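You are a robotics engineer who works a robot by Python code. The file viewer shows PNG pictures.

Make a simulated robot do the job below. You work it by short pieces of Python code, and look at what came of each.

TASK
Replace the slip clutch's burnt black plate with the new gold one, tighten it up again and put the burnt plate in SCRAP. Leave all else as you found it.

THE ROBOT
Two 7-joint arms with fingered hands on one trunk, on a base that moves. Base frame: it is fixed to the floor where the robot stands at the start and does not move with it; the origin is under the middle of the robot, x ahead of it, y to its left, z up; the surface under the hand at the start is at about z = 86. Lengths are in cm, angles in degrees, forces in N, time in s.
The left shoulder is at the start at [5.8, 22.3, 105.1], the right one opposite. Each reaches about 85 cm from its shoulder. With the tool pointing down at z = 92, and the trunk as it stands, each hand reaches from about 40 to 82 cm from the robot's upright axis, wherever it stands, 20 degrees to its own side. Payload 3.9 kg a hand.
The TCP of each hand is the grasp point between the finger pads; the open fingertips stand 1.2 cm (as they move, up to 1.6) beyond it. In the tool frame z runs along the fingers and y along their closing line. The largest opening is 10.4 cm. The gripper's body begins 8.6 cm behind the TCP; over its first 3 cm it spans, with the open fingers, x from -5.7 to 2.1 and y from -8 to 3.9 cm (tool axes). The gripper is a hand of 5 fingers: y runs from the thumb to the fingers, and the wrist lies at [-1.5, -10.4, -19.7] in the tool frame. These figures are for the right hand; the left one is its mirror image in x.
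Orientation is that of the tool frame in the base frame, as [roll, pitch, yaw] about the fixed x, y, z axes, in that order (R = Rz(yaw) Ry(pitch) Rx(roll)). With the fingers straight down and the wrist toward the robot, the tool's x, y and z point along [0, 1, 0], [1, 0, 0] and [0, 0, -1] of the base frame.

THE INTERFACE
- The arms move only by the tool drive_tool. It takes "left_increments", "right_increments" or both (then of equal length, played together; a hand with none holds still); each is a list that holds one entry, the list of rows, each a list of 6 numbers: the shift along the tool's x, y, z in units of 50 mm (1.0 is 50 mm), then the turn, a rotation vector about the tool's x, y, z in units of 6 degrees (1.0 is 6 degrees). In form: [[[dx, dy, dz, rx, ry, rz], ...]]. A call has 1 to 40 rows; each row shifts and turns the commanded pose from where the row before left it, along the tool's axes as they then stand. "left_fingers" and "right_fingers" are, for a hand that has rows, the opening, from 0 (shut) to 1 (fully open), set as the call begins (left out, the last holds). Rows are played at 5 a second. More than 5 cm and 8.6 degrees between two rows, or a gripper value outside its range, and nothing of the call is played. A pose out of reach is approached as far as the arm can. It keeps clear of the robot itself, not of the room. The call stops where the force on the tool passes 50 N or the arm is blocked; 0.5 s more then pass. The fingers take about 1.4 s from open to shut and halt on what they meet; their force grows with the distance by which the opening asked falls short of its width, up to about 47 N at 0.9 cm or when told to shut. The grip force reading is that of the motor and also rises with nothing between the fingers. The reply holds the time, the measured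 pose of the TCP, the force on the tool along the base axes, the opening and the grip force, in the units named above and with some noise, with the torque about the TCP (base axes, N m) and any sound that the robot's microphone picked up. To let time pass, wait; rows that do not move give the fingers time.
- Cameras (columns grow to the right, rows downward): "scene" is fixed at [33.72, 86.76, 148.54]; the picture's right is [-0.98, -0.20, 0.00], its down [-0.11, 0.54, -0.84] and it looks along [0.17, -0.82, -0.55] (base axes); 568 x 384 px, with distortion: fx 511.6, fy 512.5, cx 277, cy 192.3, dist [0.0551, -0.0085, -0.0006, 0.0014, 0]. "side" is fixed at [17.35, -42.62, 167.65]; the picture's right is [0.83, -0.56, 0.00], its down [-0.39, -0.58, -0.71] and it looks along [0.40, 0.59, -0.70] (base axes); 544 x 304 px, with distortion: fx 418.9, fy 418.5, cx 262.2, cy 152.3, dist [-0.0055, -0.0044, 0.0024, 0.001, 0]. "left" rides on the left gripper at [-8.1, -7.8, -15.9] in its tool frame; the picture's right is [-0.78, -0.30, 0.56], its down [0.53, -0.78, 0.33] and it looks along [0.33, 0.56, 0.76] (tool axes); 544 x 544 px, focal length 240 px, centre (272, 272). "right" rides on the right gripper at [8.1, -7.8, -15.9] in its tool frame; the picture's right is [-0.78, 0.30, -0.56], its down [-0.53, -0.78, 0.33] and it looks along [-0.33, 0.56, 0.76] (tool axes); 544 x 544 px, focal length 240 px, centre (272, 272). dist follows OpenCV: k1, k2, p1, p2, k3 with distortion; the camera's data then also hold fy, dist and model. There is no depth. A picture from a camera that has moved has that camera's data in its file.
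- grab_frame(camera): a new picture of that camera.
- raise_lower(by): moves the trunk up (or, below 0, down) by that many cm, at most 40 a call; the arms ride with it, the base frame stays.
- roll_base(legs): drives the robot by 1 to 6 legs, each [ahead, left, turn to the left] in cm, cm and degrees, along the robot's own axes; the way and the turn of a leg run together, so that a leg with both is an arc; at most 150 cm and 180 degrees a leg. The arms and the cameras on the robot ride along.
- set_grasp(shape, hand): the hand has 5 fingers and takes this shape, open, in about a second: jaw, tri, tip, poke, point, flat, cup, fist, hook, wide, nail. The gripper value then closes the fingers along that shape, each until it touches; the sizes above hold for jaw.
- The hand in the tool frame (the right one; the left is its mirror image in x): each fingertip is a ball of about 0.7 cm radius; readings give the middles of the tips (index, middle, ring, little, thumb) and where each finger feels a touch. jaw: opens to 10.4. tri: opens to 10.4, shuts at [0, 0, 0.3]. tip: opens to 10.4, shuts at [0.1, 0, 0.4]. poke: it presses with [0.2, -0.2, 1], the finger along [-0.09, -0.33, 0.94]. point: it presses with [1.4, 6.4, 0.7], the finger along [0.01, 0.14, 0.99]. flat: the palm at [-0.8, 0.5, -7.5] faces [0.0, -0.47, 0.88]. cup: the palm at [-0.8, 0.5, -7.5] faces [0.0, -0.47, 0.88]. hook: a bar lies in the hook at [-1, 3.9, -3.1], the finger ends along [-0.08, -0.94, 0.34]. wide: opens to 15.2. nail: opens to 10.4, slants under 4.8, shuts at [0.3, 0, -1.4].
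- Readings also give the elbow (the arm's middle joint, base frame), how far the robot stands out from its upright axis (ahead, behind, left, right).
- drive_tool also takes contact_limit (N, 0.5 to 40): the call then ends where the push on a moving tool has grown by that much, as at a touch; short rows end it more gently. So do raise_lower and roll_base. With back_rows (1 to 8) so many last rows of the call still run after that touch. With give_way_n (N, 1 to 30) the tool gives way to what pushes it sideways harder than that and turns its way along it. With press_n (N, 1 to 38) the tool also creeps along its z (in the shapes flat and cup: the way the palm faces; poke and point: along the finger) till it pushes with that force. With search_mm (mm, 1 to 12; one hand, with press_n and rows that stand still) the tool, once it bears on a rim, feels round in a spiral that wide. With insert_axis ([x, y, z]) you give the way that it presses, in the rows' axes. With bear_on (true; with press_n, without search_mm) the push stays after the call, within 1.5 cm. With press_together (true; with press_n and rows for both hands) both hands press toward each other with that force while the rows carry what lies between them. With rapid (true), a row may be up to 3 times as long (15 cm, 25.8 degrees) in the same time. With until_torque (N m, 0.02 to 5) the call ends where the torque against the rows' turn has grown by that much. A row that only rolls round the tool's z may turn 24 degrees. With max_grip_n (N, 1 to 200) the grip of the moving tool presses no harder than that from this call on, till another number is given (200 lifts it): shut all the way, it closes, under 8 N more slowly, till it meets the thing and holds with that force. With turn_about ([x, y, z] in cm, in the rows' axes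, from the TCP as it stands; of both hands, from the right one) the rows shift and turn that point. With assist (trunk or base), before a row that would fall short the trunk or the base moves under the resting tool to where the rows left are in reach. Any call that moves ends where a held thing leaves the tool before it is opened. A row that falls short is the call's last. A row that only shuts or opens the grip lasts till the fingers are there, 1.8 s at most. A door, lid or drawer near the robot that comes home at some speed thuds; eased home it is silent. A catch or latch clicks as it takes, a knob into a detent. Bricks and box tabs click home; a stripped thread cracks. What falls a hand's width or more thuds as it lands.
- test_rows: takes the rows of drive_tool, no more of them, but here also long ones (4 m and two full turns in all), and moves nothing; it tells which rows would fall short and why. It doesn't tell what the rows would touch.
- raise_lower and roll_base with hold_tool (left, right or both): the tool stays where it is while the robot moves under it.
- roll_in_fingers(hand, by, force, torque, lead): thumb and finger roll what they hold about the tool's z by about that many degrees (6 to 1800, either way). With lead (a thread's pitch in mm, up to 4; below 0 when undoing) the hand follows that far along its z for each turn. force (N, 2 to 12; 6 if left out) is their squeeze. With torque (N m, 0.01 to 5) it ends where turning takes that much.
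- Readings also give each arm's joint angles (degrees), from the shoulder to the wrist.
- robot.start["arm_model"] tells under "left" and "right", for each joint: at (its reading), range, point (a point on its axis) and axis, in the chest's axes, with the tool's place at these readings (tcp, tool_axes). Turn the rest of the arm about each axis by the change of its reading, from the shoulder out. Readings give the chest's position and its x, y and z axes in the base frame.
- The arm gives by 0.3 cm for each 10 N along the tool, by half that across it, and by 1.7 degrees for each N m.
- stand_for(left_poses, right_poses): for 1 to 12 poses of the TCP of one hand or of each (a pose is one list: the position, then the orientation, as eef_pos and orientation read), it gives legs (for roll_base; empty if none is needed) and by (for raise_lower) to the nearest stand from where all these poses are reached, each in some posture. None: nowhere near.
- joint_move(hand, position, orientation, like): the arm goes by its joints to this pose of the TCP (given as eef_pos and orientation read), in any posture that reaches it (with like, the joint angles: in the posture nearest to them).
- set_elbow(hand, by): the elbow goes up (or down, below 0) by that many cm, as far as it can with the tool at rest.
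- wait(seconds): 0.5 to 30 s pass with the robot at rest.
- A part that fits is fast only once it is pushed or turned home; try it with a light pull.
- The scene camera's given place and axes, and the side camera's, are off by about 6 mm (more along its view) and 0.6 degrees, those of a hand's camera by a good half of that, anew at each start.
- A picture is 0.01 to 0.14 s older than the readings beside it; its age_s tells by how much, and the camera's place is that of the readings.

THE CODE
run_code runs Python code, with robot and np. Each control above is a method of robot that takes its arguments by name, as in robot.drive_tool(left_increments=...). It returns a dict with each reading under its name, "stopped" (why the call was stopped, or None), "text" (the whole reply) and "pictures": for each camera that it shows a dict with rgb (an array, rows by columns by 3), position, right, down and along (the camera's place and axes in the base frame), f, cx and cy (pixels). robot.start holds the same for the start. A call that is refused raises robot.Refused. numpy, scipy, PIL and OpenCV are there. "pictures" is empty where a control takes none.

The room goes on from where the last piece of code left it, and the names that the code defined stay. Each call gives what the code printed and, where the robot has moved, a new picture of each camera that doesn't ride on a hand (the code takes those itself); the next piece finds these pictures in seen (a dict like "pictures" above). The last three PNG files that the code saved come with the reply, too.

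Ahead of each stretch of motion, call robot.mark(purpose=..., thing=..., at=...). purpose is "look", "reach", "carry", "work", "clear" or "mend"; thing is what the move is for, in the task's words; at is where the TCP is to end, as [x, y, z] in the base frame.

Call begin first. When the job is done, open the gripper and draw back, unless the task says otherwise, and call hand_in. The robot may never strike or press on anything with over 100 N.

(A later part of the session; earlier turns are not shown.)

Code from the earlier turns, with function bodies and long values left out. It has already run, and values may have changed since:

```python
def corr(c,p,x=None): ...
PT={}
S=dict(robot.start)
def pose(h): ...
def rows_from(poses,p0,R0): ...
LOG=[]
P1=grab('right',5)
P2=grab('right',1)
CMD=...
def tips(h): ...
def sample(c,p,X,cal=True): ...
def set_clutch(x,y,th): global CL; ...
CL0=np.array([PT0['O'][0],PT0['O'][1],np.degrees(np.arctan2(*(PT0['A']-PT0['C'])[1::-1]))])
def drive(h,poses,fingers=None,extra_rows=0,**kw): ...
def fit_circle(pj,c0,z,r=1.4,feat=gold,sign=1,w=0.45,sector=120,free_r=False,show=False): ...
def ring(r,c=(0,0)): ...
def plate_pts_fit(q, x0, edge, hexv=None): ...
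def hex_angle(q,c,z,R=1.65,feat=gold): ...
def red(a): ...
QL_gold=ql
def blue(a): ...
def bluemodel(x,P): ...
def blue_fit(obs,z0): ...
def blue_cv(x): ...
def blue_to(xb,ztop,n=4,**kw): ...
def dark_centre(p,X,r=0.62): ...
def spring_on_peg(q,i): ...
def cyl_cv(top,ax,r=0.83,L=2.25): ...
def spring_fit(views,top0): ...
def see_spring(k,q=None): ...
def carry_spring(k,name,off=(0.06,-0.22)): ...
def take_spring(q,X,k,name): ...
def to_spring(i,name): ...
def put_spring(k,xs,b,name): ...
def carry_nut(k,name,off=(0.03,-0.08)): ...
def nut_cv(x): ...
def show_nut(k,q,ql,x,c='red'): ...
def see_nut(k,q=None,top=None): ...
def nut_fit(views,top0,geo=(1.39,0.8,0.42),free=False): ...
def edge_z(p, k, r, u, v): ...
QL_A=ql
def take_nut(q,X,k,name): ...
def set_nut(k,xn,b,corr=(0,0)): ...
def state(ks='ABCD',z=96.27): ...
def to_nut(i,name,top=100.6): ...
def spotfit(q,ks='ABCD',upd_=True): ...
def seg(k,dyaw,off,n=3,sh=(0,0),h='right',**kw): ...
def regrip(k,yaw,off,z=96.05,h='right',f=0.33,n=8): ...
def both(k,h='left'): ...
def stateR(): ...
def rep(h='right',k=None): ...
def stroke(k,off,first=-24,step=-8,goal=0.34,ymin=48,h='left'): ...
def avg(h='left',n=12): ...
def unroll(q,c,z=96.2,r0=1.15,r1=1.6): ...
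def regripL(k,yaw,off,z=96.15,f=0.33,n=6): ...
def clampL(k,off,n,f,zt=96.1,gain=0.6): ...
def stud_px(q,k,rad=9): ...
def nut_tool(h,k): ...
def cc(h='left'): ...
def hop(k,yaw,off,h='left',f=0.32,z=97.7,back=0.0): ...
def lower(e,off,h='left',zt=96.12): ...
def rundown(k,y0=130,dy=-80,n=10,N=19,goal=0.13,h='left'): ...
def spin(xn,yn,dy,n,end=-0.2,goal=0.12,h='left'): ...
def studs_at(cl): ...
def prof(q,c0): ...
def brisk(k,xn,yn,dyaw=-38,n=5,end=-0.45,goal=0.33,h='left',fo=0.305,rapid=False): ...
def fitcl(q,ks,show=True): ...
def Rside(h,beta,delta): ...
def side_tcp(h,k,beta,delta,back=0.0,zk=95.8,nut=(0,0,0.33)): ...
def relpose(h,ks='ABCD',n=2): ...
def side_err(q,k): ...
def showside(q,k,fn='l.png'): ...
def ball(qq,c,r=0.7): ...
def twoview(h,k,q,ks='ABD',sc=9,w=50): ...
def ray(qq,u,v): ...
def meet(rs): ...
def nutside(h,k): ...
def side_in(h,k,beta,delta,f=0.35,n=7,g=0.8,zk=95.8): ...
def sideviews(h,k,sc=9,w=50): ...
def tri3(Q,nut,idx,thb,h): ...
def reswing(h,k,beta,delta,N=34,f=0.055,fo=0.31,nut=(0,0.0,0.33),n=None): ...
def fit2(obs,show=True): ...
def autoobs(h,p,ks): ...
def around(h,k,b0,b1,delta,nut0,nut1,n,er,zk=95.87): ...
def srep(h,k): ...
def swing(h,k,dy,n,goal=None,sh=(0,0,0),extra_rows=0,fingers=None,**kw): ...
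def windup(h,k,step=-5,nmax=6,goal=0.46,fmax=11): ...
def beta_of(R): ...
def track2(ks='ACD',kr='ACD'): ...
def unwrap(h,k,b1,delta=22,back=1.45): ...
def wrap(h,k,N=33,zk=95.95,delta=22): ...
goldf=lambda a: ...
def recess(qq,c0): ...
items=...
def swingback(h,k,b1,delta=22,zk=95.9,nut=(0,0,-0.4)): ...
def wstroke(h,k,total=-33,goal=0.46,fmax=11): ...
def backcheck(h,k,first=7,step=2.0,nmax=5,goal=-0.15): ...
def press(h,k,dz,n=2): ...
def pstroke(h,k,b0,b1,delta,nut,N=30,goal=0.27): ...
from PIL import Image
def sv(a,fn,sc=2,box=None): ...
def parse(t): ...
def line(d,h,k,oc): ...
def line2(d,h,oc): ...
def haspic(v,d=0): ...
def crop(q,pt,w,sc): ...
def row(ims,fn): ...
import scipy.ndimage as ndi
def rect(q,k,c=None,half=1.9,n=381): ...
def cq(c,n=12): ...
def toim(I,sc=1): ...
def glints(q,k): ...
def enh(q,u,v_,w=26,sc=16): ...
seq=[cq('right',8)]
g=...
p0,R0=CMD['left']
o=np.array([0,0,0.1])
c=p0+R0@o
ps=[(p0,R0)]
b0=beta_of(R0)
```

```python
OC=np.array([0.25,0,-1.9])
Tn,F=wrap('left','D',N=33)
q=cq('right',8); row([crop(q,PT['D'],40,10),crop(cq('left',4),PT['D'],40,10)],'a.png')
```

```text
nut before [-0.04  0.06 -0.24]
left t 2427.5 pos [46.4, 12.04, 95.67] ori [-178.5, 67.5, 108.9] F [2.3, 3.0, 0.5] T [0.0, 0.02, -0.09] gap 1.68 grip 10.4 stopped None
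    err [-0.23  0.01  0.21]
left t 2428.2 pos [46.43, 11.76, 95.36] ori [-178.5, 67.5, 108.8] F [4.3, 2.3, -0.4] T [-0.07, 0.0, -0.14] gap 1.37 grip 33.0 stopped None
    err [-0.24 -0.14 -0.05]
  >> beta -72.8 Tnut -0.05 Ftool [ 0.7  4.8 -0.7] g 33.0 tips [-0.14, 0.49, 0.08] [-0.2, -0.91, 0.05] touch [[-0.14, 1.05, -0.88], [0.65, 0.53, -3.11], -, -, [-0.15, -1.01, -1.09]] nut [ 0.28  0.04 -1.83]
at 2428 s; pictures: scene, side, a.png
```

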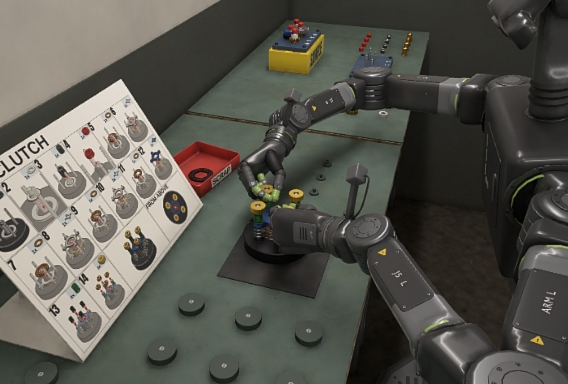

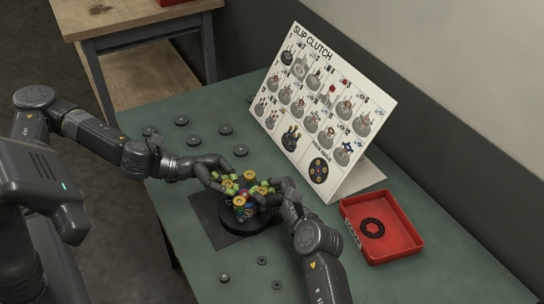

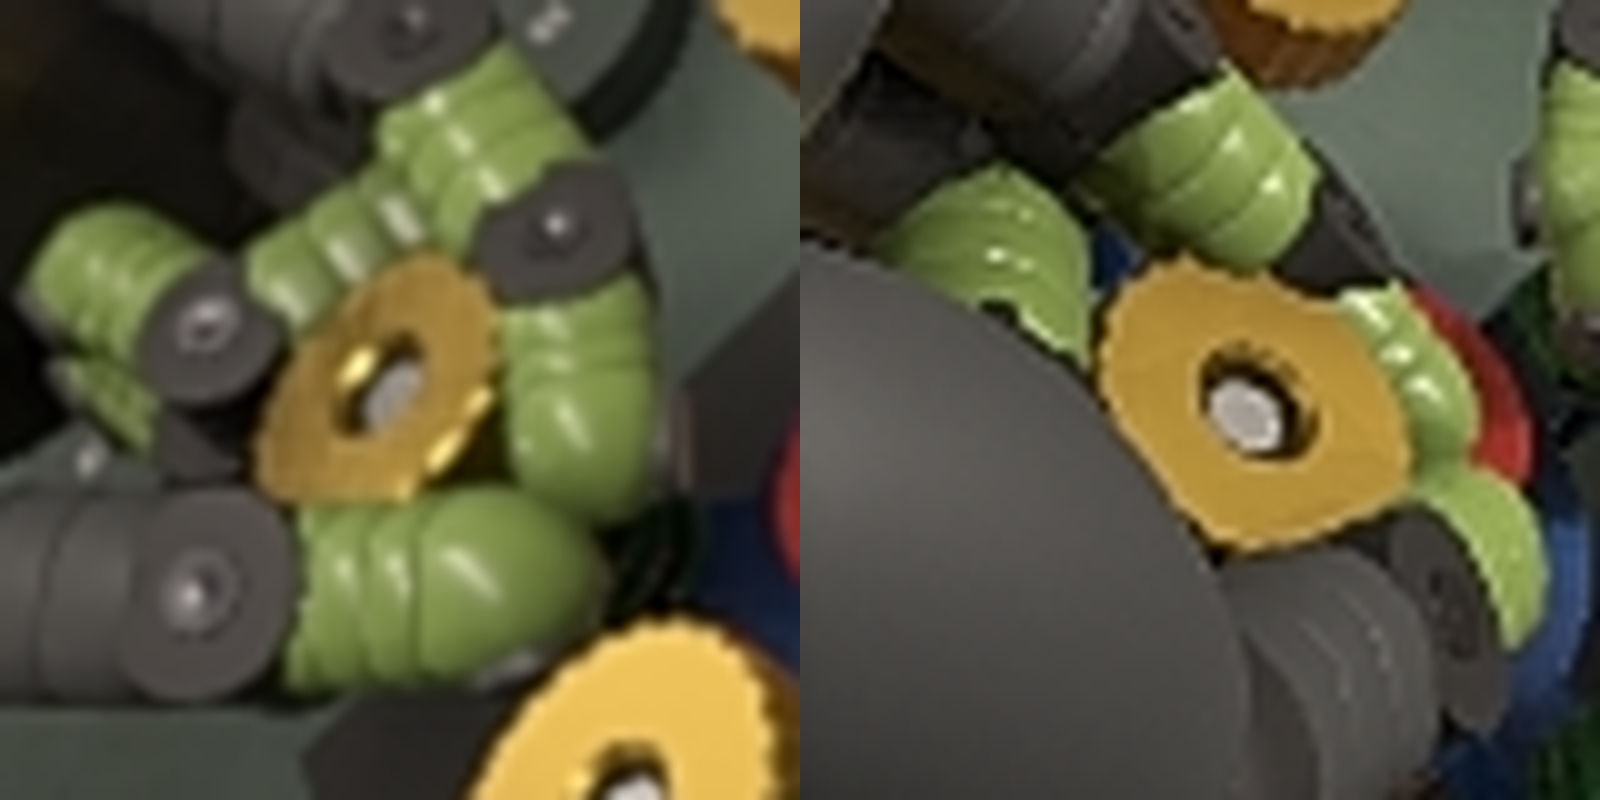

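```python
robot.mark(purpose='work',thing='slip clutch nut D: tighten',at=[45.8,11.7,95.35])
best=-1
for i in range(7):
    F=pose('left')[1].T@np.array(S['left_force'])
    r,Tn,F=swing('left','D',-4 if Tn<0.25 else -2.5,1,sh=tuple(np.clip(F*0.018,-0.12,0.12)*(np.abs(F)>2.5)),extra_rows=1)
    print('     right',S['right_force'],S['right_torque'])
    if r['stopped'] or Tn>0.43 or np.linalg.norm(F)>11 or beta_of(CMD['left'][1])<-98: break
```

```text
left t 2429.1 pos [46.44, 11.59, 95.34] ori [-178.2, 67.7, 105.0] F [0.4, 1.6, -3.4] T [-0.22, -0.06, -0.01] gap 1.3 grip 31.6 stopped None
    err [-0.19 -0.29 -0.07]
  >> beta -76.9 Tnut 0.00 Ftool [ 3.7  0.8 -0.1] g 31.6 tips [-0.14, 0.49, 0.08] [-0.2, -0.91, 0.05] touch [[-0.23, 1.02, -0.91], [0.7, 0.29, -3.27], -, -, [-0.1, -0.99, -1.25]] nut [ 0.32 -0.06 -2.  ]
     right [-2.2, -1.4, 11.4] [-0.31, -0.33, 0.26]
left t 2429.7 pos [46.24, 11.65, 95.33] ori [-178.1, 67.7, 101.1] F [3.2, 0.4, -1.5] T [-0.18, -0.01, 0.0] gap 1.3 grip 32.6 stopped None
    err [-0.26 -0.23 -0.02]
  >> beta -81.0 Tnut 0.06 Ftool [1.3 3.2 0.7] g 32.6 tips [-0.25, 0.36, -0.06] [-0.3, -0.77, -0.07] touch [[-0.14, 0.99, -1.02], [0.7, 0.45, -3.15], -, -, [-0.19, -1.14, -1.29]] nut [ 0.27 -0.01 -1.91]
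     right [-0.9, -1.5, 10.6] [-0.3, -0.28, 0.21]
left t 2430.6 pos [46.22, 11.75, 95.38] ori [-178.9, 67.9, 96.3] F [0.6, -3.7, -5.7] T [-0.26, -0.03, 0.08] gap 1.3 grip 33.0 stopped None
    err [-0.21 -0.12  0.03]
  >> beta -84.9 Tnut 0.08 Ftool [3.9 0.3 5.6] g 33.0 tips [-0.32, 0.39, 0.12] [-0.3, -0.77, -0.07] touch [[-0.19, 1.0, -1.0], [0.71, 0.48, -3.17], -, -, [-0.22, -1.09, -1.41]] nut [ 0.27 -0.12 -1.79]
     right [-0.4, 0.2, 10.9] [-0.3, -0.28, 0.23]
left t 2431.5 pos [46.2, 11.68, 95.35] ori [-178.7, 67.6, 92.4] F [-3.9, -2.2, -3.5] T [-0.2, -0.03, 0.22] gap 1.34 grip 33.1 stopped None
    err [-0.11 -0.11  0.11]
  >> beta -89.0 Tnut 0.15 Ftool [ 2.5 -3.9  3.3] g 33.1 tips [-0.31, 0.3, 0.01] [-0.3, -0.77, -0.07] touch [[-0.12, 0.76, -0.84], [0.74, 0.22, -3.29], -, -, [-0.17, -1.09, -1.45]] nut [ 0.28 -0.23 -1.85]
     right [-0.1, -1.1, 10.5] [-0.33, -0.25, 0.2]
left t 2432.3 pos [45.75, 11.59, 95.33] ori [-179.2, 67.9, 88.3] F [-1.5, -1.1, 0.4] T [-0.1, -0.1, 0.1] gap 1.33 grip 23.5 stopped None
    err [-0.35 -0.15  0.11]
  >> beta -92.6 Tnut 0.07 Ftool [-0.8 -1.5  0.9] g 23.5 tips [-0.18, 0.36, 0.02] [-0.3, -0.77, -0.07] touch [[-0.24, 1.25, -1.49], [0.69, 0.43, -3.31], -, -, [-0.17, -1.11, -1.44]] nut [ 0.28  0.1  -1.95]
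     right [-0.5, 0.5, 9.6] [-0.31, -0.23, 0.24]
left t 2433.6 pos [45.82, 11.64, 95.3] ori [-178.4, 67.7, 85.2] F [-1.4, 2.1, 0.2] T [0.0, -0.09, 0.24] gap 1.34 grip 32.4 stopped None
    err [-0.15 -0.11  0.08]
  >> beta -96.5 Tnut 0.21 Ftool [ 0.6 -1.6 -1.9] g 32.4 tips [-0.18, 0.36, 0.02] [-0.3, -0.77, -0.07] touch [[-0.21, 1.22, -1.45], [0.73, 0.64, -3.12], -, -, [-0.1, -1.23, -1.4]] nut [ 0.24 -0.09 -1.91]
     right [0.9, 1.1, 10.0] [-0.27, -0.25, 0.27]
left t 2434.3 pos [45.74, 11.61, 95.43] ori [-178.9, 67.5, 81.2] F [-2.1, 2.8, 0.7] T [-0.02, -0.13, 0.46] gap 1.31 grip 33.1 stopped None
    err [-0.11 -0.15  0.21]
  >> beta -100.0 Tnut 0.41 Ftool [ 0.3 -2.6 -2.5] g 33.1 tips [-0.18, 0.36, 0.02] [-0.32, -0.79, 0.13] touch [[-0.16, 1.18, -1.37], [0.69, 0.77, -2.99], -, -, [-0.18, -1.15, -1.32]] nut [ 0.38 -0.13 -1.89]
     right [0.6, 2.0, 10.2] [-0.26, -0.24, 0.3]
at 2434 s; pictures: scene, side
```

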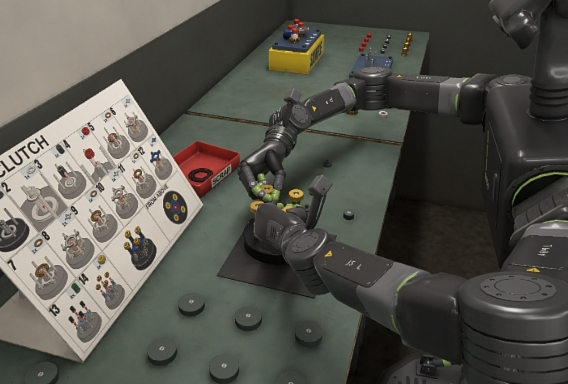

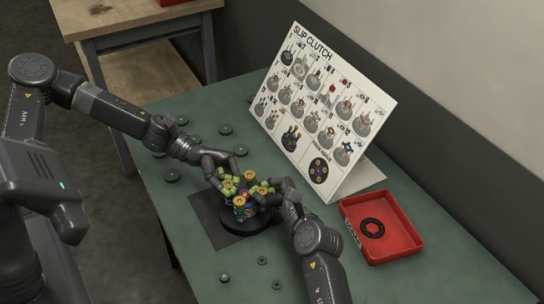

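```python
def rim(q,c0,sector=180):
    c=fit_circle(q,c0,96.22,sector=100,feat=goldf); c=fit_circle(q,c,96.22,sector=100,feat=goldf)
    t=np.radians(np.arange(0,360,1.0)); rr=np.linspace(1.05,1.7,40)
    X=np.stack([c[0]+np.outer(np.cos(t),rr),c[1]+np.outer(np.sin(t),rr),np.full((360,40),96.22)],-1)
    F=sample(None,q,X,False); G=F[...,0]*0.6+F[...,1]*0.4-0.5*F[...,2]
    lo,hi=G[:,-4:].mean(1),G[:,:4].mean(1); W=hi-lo
    E=rr[0]+((G-lo[:,None])/(W[:,None]+1e-9)).mean(1)*(rr[-1]-rr[0])
    ok=(W>0.5*np.percentile(W,80))&(np.abs(E-1.37)<0.2)&(hi>0.75*np.median(hi))
    E=np.where(ok,E,np.nan); w=ok.astype(float); Ef=np.nan_to_num(E)
    sm=ndi.gaussian_filter1d(Ef,7,mode='wrap')/(ndi.gaussian_filter1d(w,7,mode='wrap')+1e-9)
    w=ndi.minimum_filter1d(w,7,mode='wrap'); D=np.clip((Ef-sm)*w,-0.06,0.06)
    return c,t,D,w
def phase(q,c0,N=20):
    c,t,D,w=rim(q,c0); z=(D*np.exp(1j*N*t)).sum()*2/max(w.sum(),1)
    return np.round(c[:2],2),round(np.degrees(np.angle(z))/N%(360/N),1),round(abs(z),3),int(w.sum())
K2={c:cq(c,16) for c in ('left','right')}
for N in (16,18,20,22,24): print(N,phase(K2['right'],PT['C'],N),phase(K2['left'],PT['C'],N))
```

```text
16 (array([45.55,  8.29]), np.float64(3.9), np.float64(0.003), 360) (array([45.57,  7.4 ]), np.float64(8.7), np.float64(0.003), 258)
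18 (array([45.55,  8.29]), np.float64(17.9), np.float64(0.004), 360) (array([45.57,  7.4 ]), np.float64(13.1), np.float64(0.007), 258)
20 (array([45.55,  8.29]), np.float64(8.1), np.float64(0.005), 360) (array([45.57,  7.4 ]), np.float64(14.8), np.float64(0.001), 258)
22 (array([45.55,  8.29]), np.float64(14.0), np.float64(0.005), 360) (array([45.57,  7.4 ]), np.float64(7.1), np.float64(0.008), 258)
24 (array([45.55,  8.29]), np.float64(4.1), np.float64(0.003), 360) (array([45.57,  7.4 ]), np.float64(8.3), np.float64(0.006), 258)
at 2434 s; pictures: none, as the robot has not moved
```

```python
def unr(q,c0):
    c=fit_circle(q,c0,96.22,sector=100,feat=goldf); c=fit_circle(q,c,96.22,sector=100,feat=goldf)
    U=unroll(q,c,96.22,1.0,1.7); return toim(U*(200/np.percentile(U[...,0],90))).resize((1440,110),Image.BICUBIC)
def col(ims,fn):
    o=Image.new('RGB',(max(i.width for i in ims),sum(i.height+6 for i in ims))); y=0
    for i in ims: o.paste(i,(0,y)); y+=i.height+6
    o.save(fn)
def orig(k):
    a=np.radians(CL0[2]+{'A':0,'D':90,'C':180,'B':270}[k]); r=np.linalg.norm(np.array(PT['A'][:2])-CL[:2]); return np.array([CL0[0]+r*np.cos(a),CL0[1]+r*np.sin(a),96.1])
O1=corr('right',P1); O1['rgb']=P1['rgb']; O2=corr('right',P2); O2['rgb']=P2['rgb']
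col([unr(K2['right'],PT['C']),unr(K2['left'],PT['C']),unr(K2['right'],PT['A']),unr(O1,orig('D')),unr(O2,orig('D')),unr(O1,orig('C')),unr(O2,orig('C')),unr(O2,orig('A'))],'a.png')
for q,c0 in ((K2['right'],PT['C']),(O2,orig('D')),(O1,orig('D'))):
    c,t,D,w=rim(q,c0); print([ (N,round(abs((D*np.exp(1j*N*t)).sum()*2/w.sum()),3)) for N in range(14,31)])
```

```text
[(14, np.float64(0.001)), (15, np.float64(0.001)), (16, np.float64(0.003)), (17, np.float64(0.004)), (18, np.float64(0.004)), (19, np.float64(0.003)), (20, np.float64(0.005)), (21, np.float64(0.005)), (22, np.float64(0.005)), (23, np.float64(0.007)), (24, np.float64(0.003)), (25, np.float64(0.007)), (26, np.float64(0.004)), (27, np.float64(0.003)), (28, np.float64(0.003)), (29, np.float64(0.001)), (30, np.float64(0.002))]
[(14, np.float64(0.003)), (15, np.float64(0.004)), (16, np.float64(0.001)), (17, np.float64(0.001)), (18, np.float64(0.003)), (19, np.float64(0.005)), (20, np.float64(0.002)), (21, np.float64(0.002)), (22, np.float64(0.009)), (23, np.float64(0.005)), (24, np.float64(0.004)), (25, np.float64(0.003)), (26, np.float64(0.006)), (27, np.float64(0.007)), (28, np.float64(0.003)), (29, np.float64(0.002)), (30, np.float64(0.002))]
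[(14, np.float64(0.003)), (15, np.float64(0.003)), (16, np.float64(0.004)), (17, np.float64(0.002)), (18, np.float64(0.002)), (19, np.float64(0.003)), (20, np.float64(0.002)), (21, np.float64(0.002)), (22, np.float64(0.004)), (23, np.float64(0.006)), (24, np.float64(0.01)), (25, np.float64(0.004)), (26, np.float64(0.004)), (27, np.float64(0.001)), (28, np.float64(0.004)), (29, np.float64(0.003)), (30, np.float64(0.003))]
at 2434 s; pictures: a.png
```

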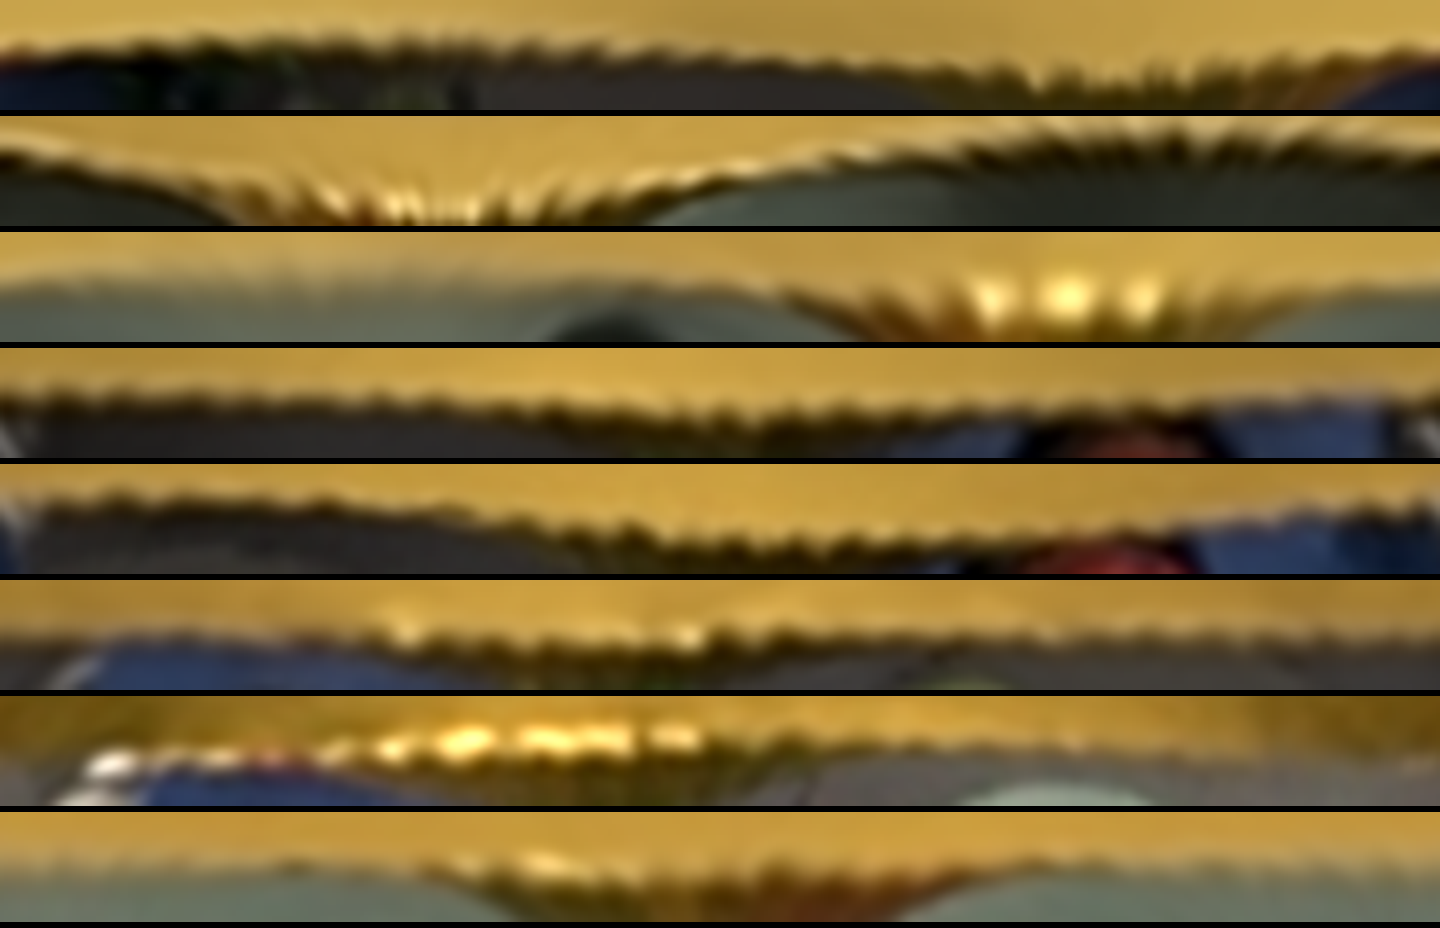

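```python
robot.mark(purpose='work',thing='slip clutch nut D: check that it holds',at=[46.0,11.65,95.35])
for st in (7,2.5,2.5,2.5):
    F=pose('left')[1].T@np.array(S['left_force'])
    r,Tn,F=swing('left','D',st,2 if st>6 else 1,sh=tuple(np.clip(F*0.012,-0.08,0.08)*(np.abs(F)>3)),extra_rows=3)
    print('     ',[l for l in LOG[-1].split('\n') if 'mean' in l])
    if Tn<-0.19: break
```

```text
left t 2435.5 pos [46.01, 11.59, 95.43] ori [-179.3, 67.4, 86.6] F [0.8, 1.9, 1.4] T [0.12, -0.03, 0.04] gap 1.31 grip 33.1 stopped None
    err [-0.06 -0.15  0.21]
  >> beta -94.2 Tnut 0.05 Ftool [-0.5  0.7 -2.3] g 33.1 tips [-0.28, 0.29, -0.02] [-0.16, -0.77, -0.07] touch [[-0.25, 1.23, -1.49], [0.76, 0.37, -3.2], -, -, [-0.2, -1.16, -1.45]] nut [ 0.39 -0.21 -1.89]
      ['left_mean force: [2.01, 1.18, 0.48]', 'right_mean force: [0.56, 0.8, 10.2]']
left t 2436.6 pos [45.84, 11.51, 95.31] ori [-179.2, 67.3, 89.5] F [2.6, 1.1, 0.5] T [0.03, -0.03, -0.14] gap 1.28 grip 32.8 stopped None
    err [-0.31 -0.23  0.09]
  >> beta -91.4 Tnut -0.09 Ftool [-0.   2.6 -1.3] g 32.8 tips [-0.24, 0.31, 0.05] [-0.16, -0.77, -0.07] touch [[-0.33, 1.24, -1.56], [0.75, 0.3, -3.31], -, -, [-0.11, -1.12, -1.39]] nut [ 0.31  0.05 -2.02]
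      ['left_mean force: [1.53, 1.48, 0.91]', 'right_mean force: [0.75, 0.98, 9.96]']
left t 2437.6 pos [46.0, 11.53, 95.39] ori [-179.4, 67.3, 91.7] F [1.7, 3.9, 3.2] T [0.06, 0.0, -0.07] gap 1.27 grip 33.3 stopped None
    err [-0.23 -0.21  0.17]
  >> beta -89.0 Tnut -0.04 Ftool [-1.5  1.8 -4.8] g 33.3 tips [-0.24, 0.31, 0.05] [-0.16, -0.77, -0.07] touch [[-0.25, 1.24, -1.5], [0.73, 0.35, -3.24], -, -, [-0.14, -1.11, -1.46]] nut [ 0.38 -0.03 -1.97]
      ['left_mean force: [1.9, 3.59, 1.69]', 'right_mean force: [0.81, -0.08, 9.71]']
left t 2438.5 pos [46.11, 11.66, 95.41] ori [-179.4, 67.2, 94.0] F [3.1, 1.6, 1.5] T [0.07, 0.02, -0.12] gap 1.16 grip 32.7 stopped None
    err [-0.2  -0.13  0.17]
  >> beta -86.7 Tnut -0.06 Ftool [-0.8  3.2 -1.9] g 32.7 tips [-0.3, 0.41, 0.07] [-0.16, -0.77, -0.07] touch [[-0.21, 1.31, -1.49], [0.69, 0.28, -3.38], -, -, [-0.12, -1.1, -1.41]] nut [ 0.35 -0.06 -1.85]
      ['left_mean force: [2.8, 1.96, 1.83]', 'right_mean force: [0.48, 1.11, 10.53]']
at 2439 s; pictures: scene, side
```

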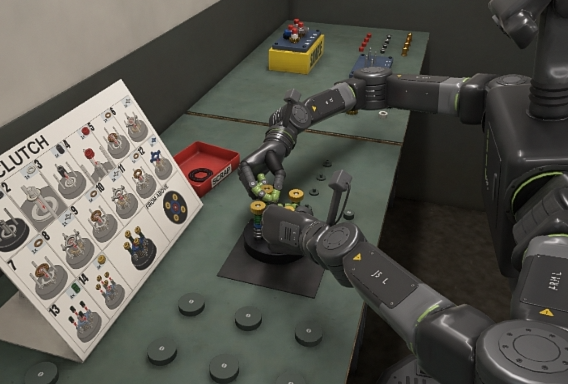

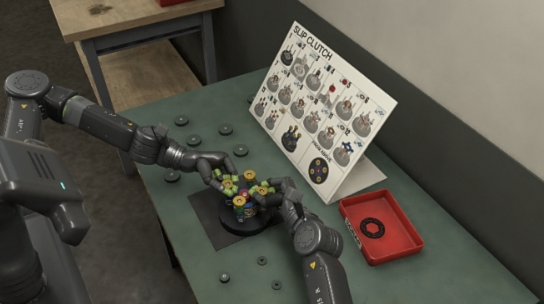

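```python
cc_=[48.5,12.5,93]
row([crop(QL_A,cc_,55,8),crop(QL_gold,cc_,55,8)],'a.png')
print([ (type(i), (list(i.keys()) if isinstance(i,dict) else len(i))) for i in items][:3])
for i in range(247,254): print(i, LOG[i].replace('\n',' | ')[:1400][-900:]); print()
```

```text
[(<class 'tuple'>, 3), (<class 'tuple'>, 3), (<class 'tuple'>, 3)]
247 .1, 95.2, -76.4, 7.2] | left_elbow: [11.65, 54.54, 106.34] | right_eef_pos: [51.77, 14.5, 97.68] | right_orientation: [179.8, 0.1, 105.3] | right_force: [0.0, 0.8, -0.8] | right_torque: [-0.02, -0.01, -0.03] | right_finger_gap: 2.44 | right_grasp_force: 7.9 | right_shape: tip | right_fingertips: [[0.09, 1.77, 0.32], [-0.94, -0.19, -5.88], [-2.43, -0.31, -6.63], [-3.71, -0.52, -7.07], [0.14, -2.0, 0.35]] | right_touch: [[0.16, 1.28, 0.48], -, -, -, [0.08, -1.45, 0.31]] | right_joint angles: [114.2, -0.9, -86.4, 82.7, -110.4, 81.9, -109.5] | right_elbow: [36.95, -19.79, 114.49] | right joints allow a turn about the tool's z of: [50.0, -50.0] | trunk travel left (down, up): [-18.0, 21.1] | robot x, y, heading: [-0.0, 0.05, 0.0] | stands out: [56.3, 42.2, 61.6, 27.6] | chest position: [1.79, 0.18, 106.18] | chest axes: [[0.987, -0.0004, -0.1605], [0.0, 1.0, -0.0024], [0.1605, 0.0024, 0.987]]

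248 , 95.2, -76.4, 7.2] | left_elbow: [11.65, 54.54, 106.34] | right_eef_pos: [51.73, 14.23, 96.78] | right_orientation: [179.7, -0.1, 105.2] | right_force: [1.7, -1.1, 0.7] | right_torque: [0.03, 0.03, -0.03] | right_finger_gap: 2.45 | right_grasp_force: 8.0 | right_shape: tip | right_fingertips: [[0.07, 1.81, 0.38], [-0.94, -0.19, -5.88], [-2.43, -0.31, -6.63], [-3.71, -0.52, -7.07], [0.14, -2.0, 0.35]] | right_touch: [[0.14, 1.31, 0.35], -, -, -, [-0.02, -1.46, 0.25]] | right_joint angles: [113.5, -0.4, -87.1, 83.9, -111.2, 81.4, -108.6] | right_elbow: [37.25, -20.2, 113.88] | right joints allow a turn about the tool's z of: [60.0, -50.0] | trunk travel left (down, up): [-18.0, 21.1] | robot x, y, heading: [-0.0, 0.05, 0.0] | stands out: [56.3, 42.2, 61.5, 27.6] | chest position: [1.8, 0.16, 106.19] | chest axes: [[0.987, -0.0005, -0.1606], [0.0001, 1.0, -0.0022], [0.1606, 0.0022, 0.987]]

249 .63, 54.52, 106.31] | right_eef_pos: [51.7, 14.26, 96.74] | right_orientation: [179.7, -0.1, 105.2] | right_force: [1.9, -1.3, 3.2] | right_mean force: [1.89, -1.4, 2.47] | right_torque: [0.04, 0.02, -0.05] | right_finger_gap: 2.45 | right_grasp_force: 8.1 | right_shape: tip | right_fingertips: [[0.07, 1.81, 0.38], [-0.94, -0.19, -5.88], [-2.43, -0.31, -6.63], [-3.71, -0.52, -7.07], [0.11, -1.87, 0.27]] | right_touch: [[0.08, 1.46, 0.42], -, -, -, [0.06, -1.45, 0.26]] | right_joint angles: [113.5, -0.5, -87.1, 83.8, -111.3, 81.4, -108.6] | right_elbow: [37.28, -20.09, 113.73] | right joints allow a turn about the tool's z of: [60.0, -50.0] | trunk travel left (down, up): [-18.0, 21.1] | robot x, y, heading: [-0.0, 0.05, 0.0] | stands out: [56.3, 42.2, 61.5, 27.6] | chest position: [1.79, 0.15, 106.19] | chest axes: [[0.987, -0.0004, -0.1605], [0.0, 1.0, -0.0021], [0.1605, 0.0021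, 0.987]]

250 0.24]] | left_joint angles: [98.6, 82.6, -64.5, 113.1, 95.2, -76.4, 7.3] | left_elbow: [11.78, 54.42, 106.43] | right_eef_pos: [51.6, 14.23, 96.01] | right_orientation: [179.7, 0.0, 65.0] | right_force: [-0.5, 0.6, -0.1] | right_mean force: [0.13, -0.67, 0.13] | right_torque: [-0.02, 0.02, -0.03] | right_finger_gap: 3.47 | right_grasp_force: 0.1 | right_shape: tip | right_fingertips: [[0.03, 2.51, 0.4], [-0.92, -0.41, -4.72], [-2.49, -0.72, -5.64], [-3.6, -0.88, -6.16], [-0.07, -2.62, 0.26]] | right_joint angles: [117.9, -13.7, -93.5, 69.1, -106.1, 99.4, -75.7] | right_elbow: [35.56, -12.47, 115.66] | trunk travel left (down, up): [-18.0, 21.1] | robot x, y, heading: [-0.0, 0.05, 0.0] | stands out: [56.5, 42.2, 61.6, 28.6] | chest position: [1.77, 0.22, 106.18] | chest axes: [[0.9871, -0.0005, -0.1603], [0.0, 1.0, -0.0028], [0.1603, 0.0027, 0.9871]] | fingers rolled: 1465.0 | strokes: 33

251 .78, 54.42, 106.43] | right_eef_pos: [51.53, 14.35, 96.18] | right_orientation: [179.8, 0.0, 65.0] | right_force: [1.0, -0.6, -0.3] | right_mean force: [0.76, 0.11, 0.17] | right_torque: [-0.01, 0.03, 0.01] | right_finger_gap: 2.03 | right_grasp_force: 8.4 | right_shape: tip | right_fingertips: [[-0.07, 1.87, 0.4], [-0.83, -0.33, -4.92], [-2.44, -0.64, -5.81], [-3.62, -0.88, -6.37], [0.0, -1.94, 0.34]] | right_touch: [[0.03, 1.39, 0.47], -, -, -, [0.11, -1.27, 0.28]] | right_joint angles: [118.1, -13.8, -93.4, 69.0, -106.0, 99.6, -75.7] | right_elbow: [35.04, -12.5, 115.91] | right joints allow a turn about the tool's z of: [10.0, -90.0] | trunk travel left (down, up): [-18.0, 21.1] | robot x, y, heading: [-0.0, 0.05, 0.0] | stands out: [56.0, 42.2, 61.6, 28.6] | chest position: [1.8, 0.21, 106.18] | chest axes: [[0.987, -0.0005, -0.1607], [0.0001, 1.0, -0.0027], [0.1607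, 0.0026, 0.987]]

252 0, 95.3, -76.3, 7.1] | left_elbow: [11.61, 54.42, 106.26] | right_eef_pos: [51.72, 14.54, 96.34] | right_orientation: [179.8, 0.3, 105.0] | right_force: [-0.4, -1.7, -1.1] | right_torque: [-0.02, 0.03, -0.03] | right_finger_gap: 2.02 | right_grasp_force: 8.3 | right_shape: tip | right_fingertips: [[0.05, 1.79, 0.45], [-0.72, -0.23, -5.85], [-2.44, -0.4, -6.48], [-3.7, -0.57, -7.06], [0.06, -2.02, 0.24]] | right_touch: [[-0.05, 1.33, 0.43], -, -, -, [0.1, -1.42, 0.27]] | right_joint angles: [115.9, -1.0, -90.7, 83.5, -108.7, 78.6, -107.2] | right_elbow: [37.02, -19.73, 115.26] | right joints allow a turn about the tool's z of: [50.0, -50.0] | trunk travel left (down, up): [-18.0, 21.1] | robot x, y, heading: [-0.0, 0.05, 0.0] | stands out: [56.3, 42.2, 61.5, 27.7] | chest position: [1.78, 0.13, 106.18] | chest axes: [[0.987, -0.0003, -0.1605], [0.0, 1.0, -0.0019], [0.1605, 0.0019, 0.987]]

253 3], [4.31, 4.39, -1.34], [-0.08, -4.24, 0.24]] | left_joint angles: [98.6, 82.6, -64.6, 113.0, 95.2, -76.4, 7.2] | left_elbow: [11.61, 54.62, 106.25] | right_eef_pos: [51.64, 14.45, 96.29] | right_orientation: [179.8, 0.2, 105.0] | right_force: [-0.8, -0.1, 1.1] | right_torque: [0.02, -0.03, -0.02] | right_finger_gap: 2.98 | right_grasp_force: 0.0 | right_shape: tip | right_fingertips: [[0.11, 2.2, 0.42], [-0.75, -0.29, -5.04], [-2.54, -0.55, -5.89], [-3.59, -0.65, -6.55], [-0.12, -2.38, 0.3]] | right_joint angles: [115.9, -0.9, -90.6, 83.5, -108.6, 78.6, -107.3] | right_elbow: [36.84, -19.6, 115.2] | trunk travel left (down, up): [-18.0, 21.1] | robot x, y, heading: [-0.0, 0.05, 0.0] | stands out: [56.3, 42.2, 61.6, 27.6] | chest position: [1.78, 0.19, 106.18] | chest axes: [[0.9871, -0.0004, -0.1604], [0.0, 1.0, -0.0024], [0.1604, 0.0024, 0.9871]] | fingers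 rolled: -358.0 | strokes: 12
at 2439 s; pictures: a.png
```

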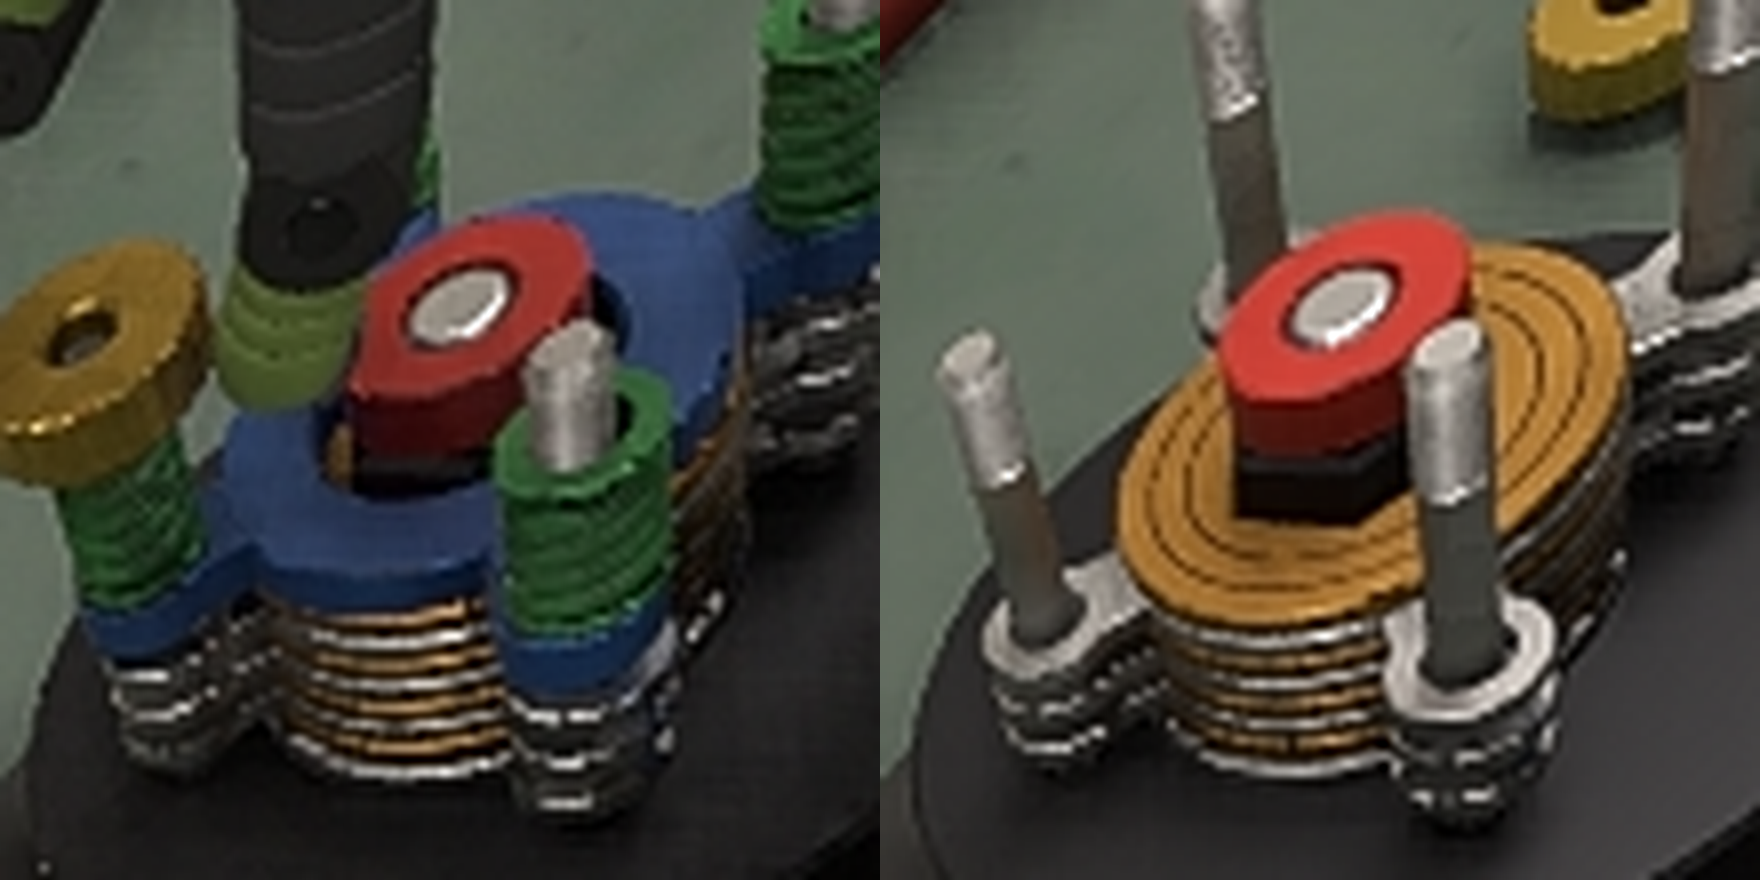

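```python
def wpose(h,k,b,delta=22,zn=-1.85,zk=95.95,back=0):
    s=1 if h=='right' else -1
    return side_tcp(h,k,b,delta,back=back,zk=zk,nut=(-0.2*s,0,zn))
def trial(h,poses):
    p0,R0=CMD[h]; rows=rows_from(poses,p0,R0)
    return robot.test_rows(**{h+'_increments':[rows]})['text'][:600]
for d in (22,26):
    ps=[wpose('right','B',122,22,back=4.5),wpose('right','C',100,d,back=4.5)]+[wpose('right','C',b,d) for b in (100,90,80,70,60)]
    print(d,trial('right',ps))
ps=[wpose('left','D',-96,22,back=4.5),wpose('left','A',-118,22,back=4.5)]+[wpose('left','A',b,22) for b in (-118,-135,-115,-100,-90)]
print(trial('left',ps))
```

```text
22 every row is in reach
right fingertips at the last pose, as now bent (base frame): [[46.2, 9.6, 95.8], [43.1, 4.5, 97.0], [42.2, 3.8, 95.7], [41.7, 3.0, 94.8], [45.5, 10.2, 95.9]]
26 every row is in reach
right fingertips at the last pose, as now bent (base frame): [[46.2, 9.6, 95.7], [43.1, 4.6, 97.3], [42.2, 3.8, 96.1], [41.6, 3.0, 95.2], [45.5, 10.2, 95.8]]
every row is in reach
left fingertips at the last pose, as now bent (base frame): [[51.7, 10.8, 95.9], [51.3, 17.0, 97.1], [51.0, 18.1, 95.9], [50.9, 19.0, 94.9], [50.5, 11.0, 95.8]]
at 2439 s; pictures: scene, side
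```

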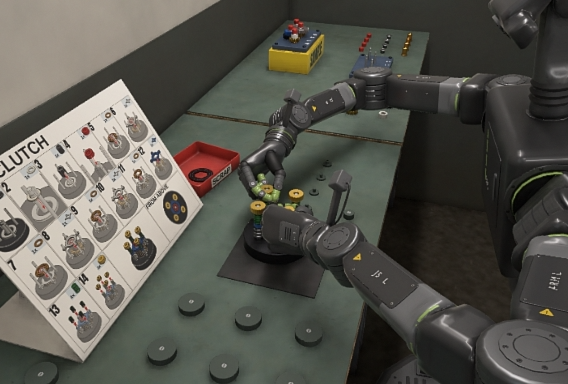

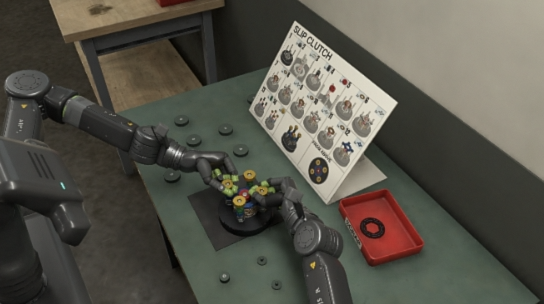

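```python
def top(q,z=96.6,c=(49,10.5),half=9,n=720):
    s=np.linspace(-half,half,n)
    X=np.stack([c[0]-s[:,None]+0*s[None,:],c[1]-s[None,:]+0*s[:,None],np.full((n,n),z)],-1)
    im=toim(sample(None,q,X,False)); from PIL import ImageDraw; d=ImageDraw.Draw(im)
    f=lambda x,y:((c[1]-y+half)/(2*half)*n,(c[0]-x+half)/(2*half)*n)
    for k in 'ABCD':
        u,v_=f(*PT[k][:2]); r=1.4/(2*half)*n; d.ellipse((u-r,v_-r,u+r,v_+r),outline='red')
    for x in range(42,58,2): d.text((2,f(x,0)[1]-5),str(x),fill='yellow')
    for y in range(2,20,2): d.text((f(0,y)[0]-5,2),str(y),fill='yellow')
    return im
K3={c:cq(c,6) for c in ('left','right')}
row([top(K3['left']),top(K3['right'])],'a.png')
row([crop(K3['left'],[49,11,96],80,5),crop(K3['right'],[49,11,96],80,5)],'b.png')
```

```text
at 2439 s; pictures: a.png, b.png
```

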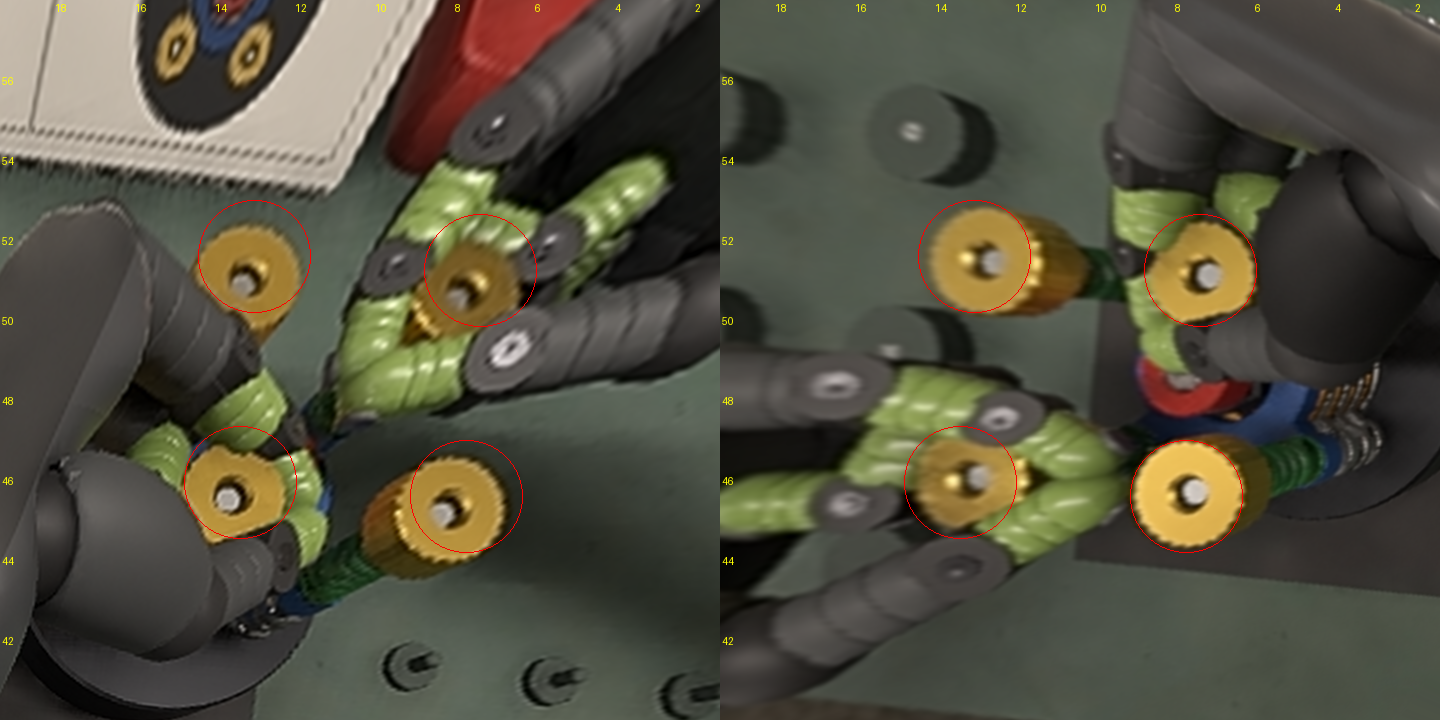

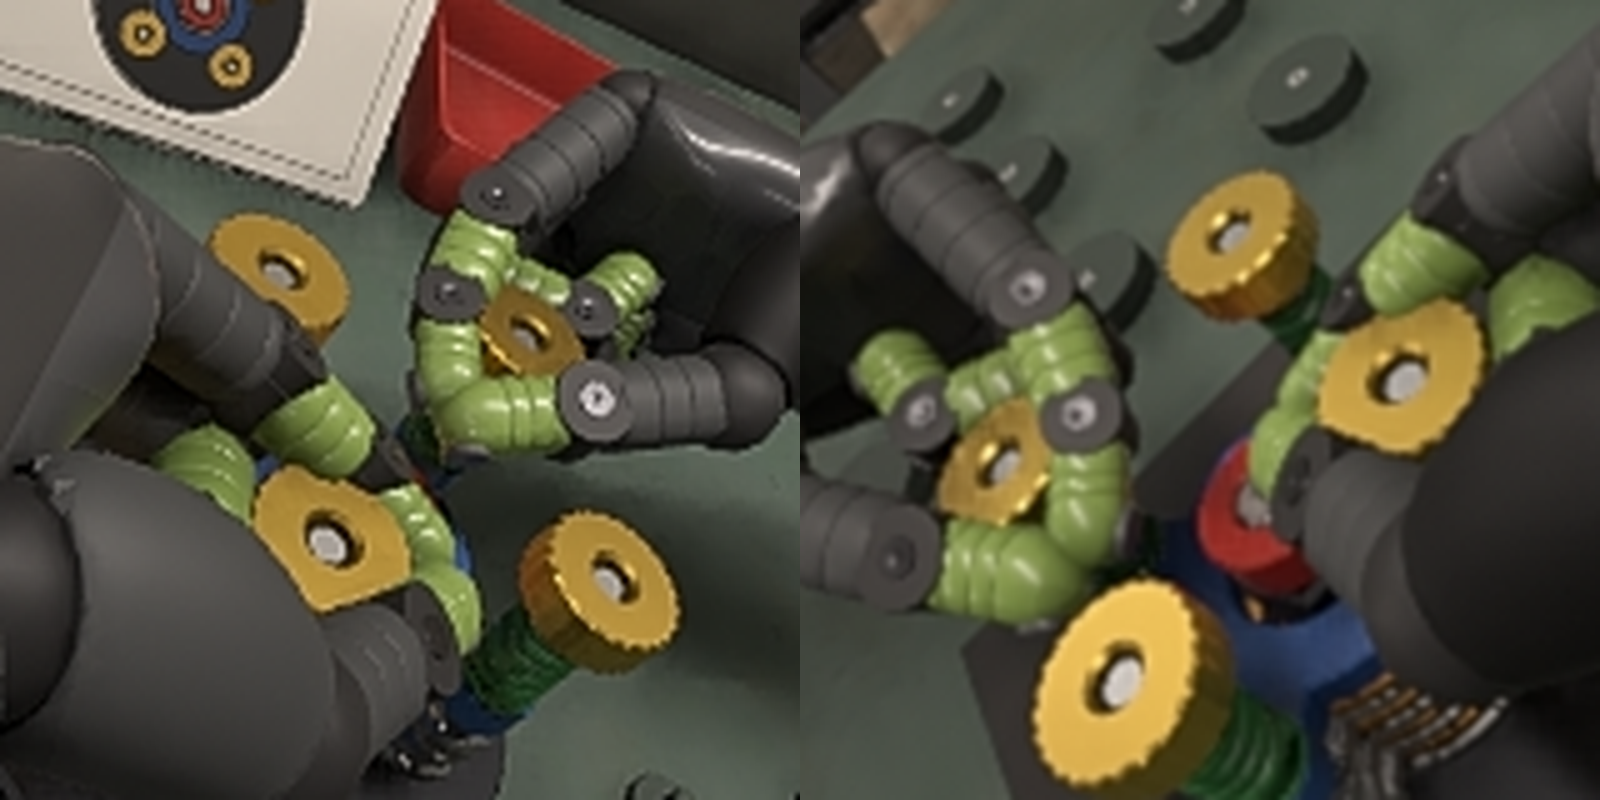

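```python
def shv(h,g=0.015,lim=0.1):
    F=pose(h)[1].T@np.array(S[h+'_force']); return tuple(np.clip(F*g,-lim,lim)*(np.abs(F)>2.5))
OC=np.array([0.25,0,-1.9])
robot.mark(purpose='work',thing='slip clutch nut D: tighten',at=[45.75,11.6,95.4])
r,Tn,F=swing('left','D',-14.5,3,sh=shv('left'),extra_rows=2)
if Tn<0.42: r,Tn,F=swing('left','D',-2,1,sh=shv('left'),extra_rows=2)
r,Tn,F=swing('left','D',max(0,(Tn-0.13)/0.062),2,extra_rows=1)
```

```text
left t 2439.8 pos [45.55, 11.68, 95.44] ori [-178.8, 67.3, 80.9] F [-1.7, -1.7, -0.9] T [-0.05, -0.12, 0.32] gap 1.17 grip 32.8 stopped None
    err [-0.34 -0.13  0.2 ]
  >> beta -100.4 Tnut 0.29 Ftool [ 0.1 -1.4  2.2] g 32.8 tips [-0.3, 0.41, 0.07] [-0.3, -0.83, 0.03] touch [[-0.33, 1.2, -1.35], [0.84, 0.97, -3.0], -, -, [-0.21, -1.1, -1.42]] nut [ 0.38  0.06 -1.85]
left t 2440.5 pos [45.59, 11.69, 95.37] ori [-179.1, 67.5, 78.6] F [0.4, -2.2, -0.2] T [0.01, -0.09, 0.31] gap 1.16 grip 32.7 stopped None
    err [-0.24 -0.13  0.13]
  >> beta -102.4 Tnut 0.33 Ftool [-0.6  0.9  2. ] g 32.7 tips [-0.3, 0.41, 0.07] [-0.3, -0.83, 0.03] touch [[-0.33, 1.21, -1.47], [0.81, 0.83, -3.13], -, -, [-0.21, -1.12, -1.32]] nut [ 0.31 -0.05 -1.86]
left t 2441.6 pos [45.64, 11.68, 95.39] ori [-179.2, 67.6, 81.3] F [-3.9, 4.1, 0.7] T [0.03, -0.1, 0.29] gap 1.17 grip 25.1 stopped None
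    err [-0.29 -0.12  0.15]
  >> beta -99.6 Tnut 0.21 Ftool [ 0.7 -4.5 -3.4] g 25.1 tips [-0.53, 0.3, 0.07] [-0.3, -0.83, 0.03] touch [[-0.36, 1.22, -1.44], [0.85, 0.87, -3.06], -, -, [-0.19, -1.06, -1.36]] nut [ 0.32 -0.01 -1.86]
at 2442 s; pictures: scene, side
```

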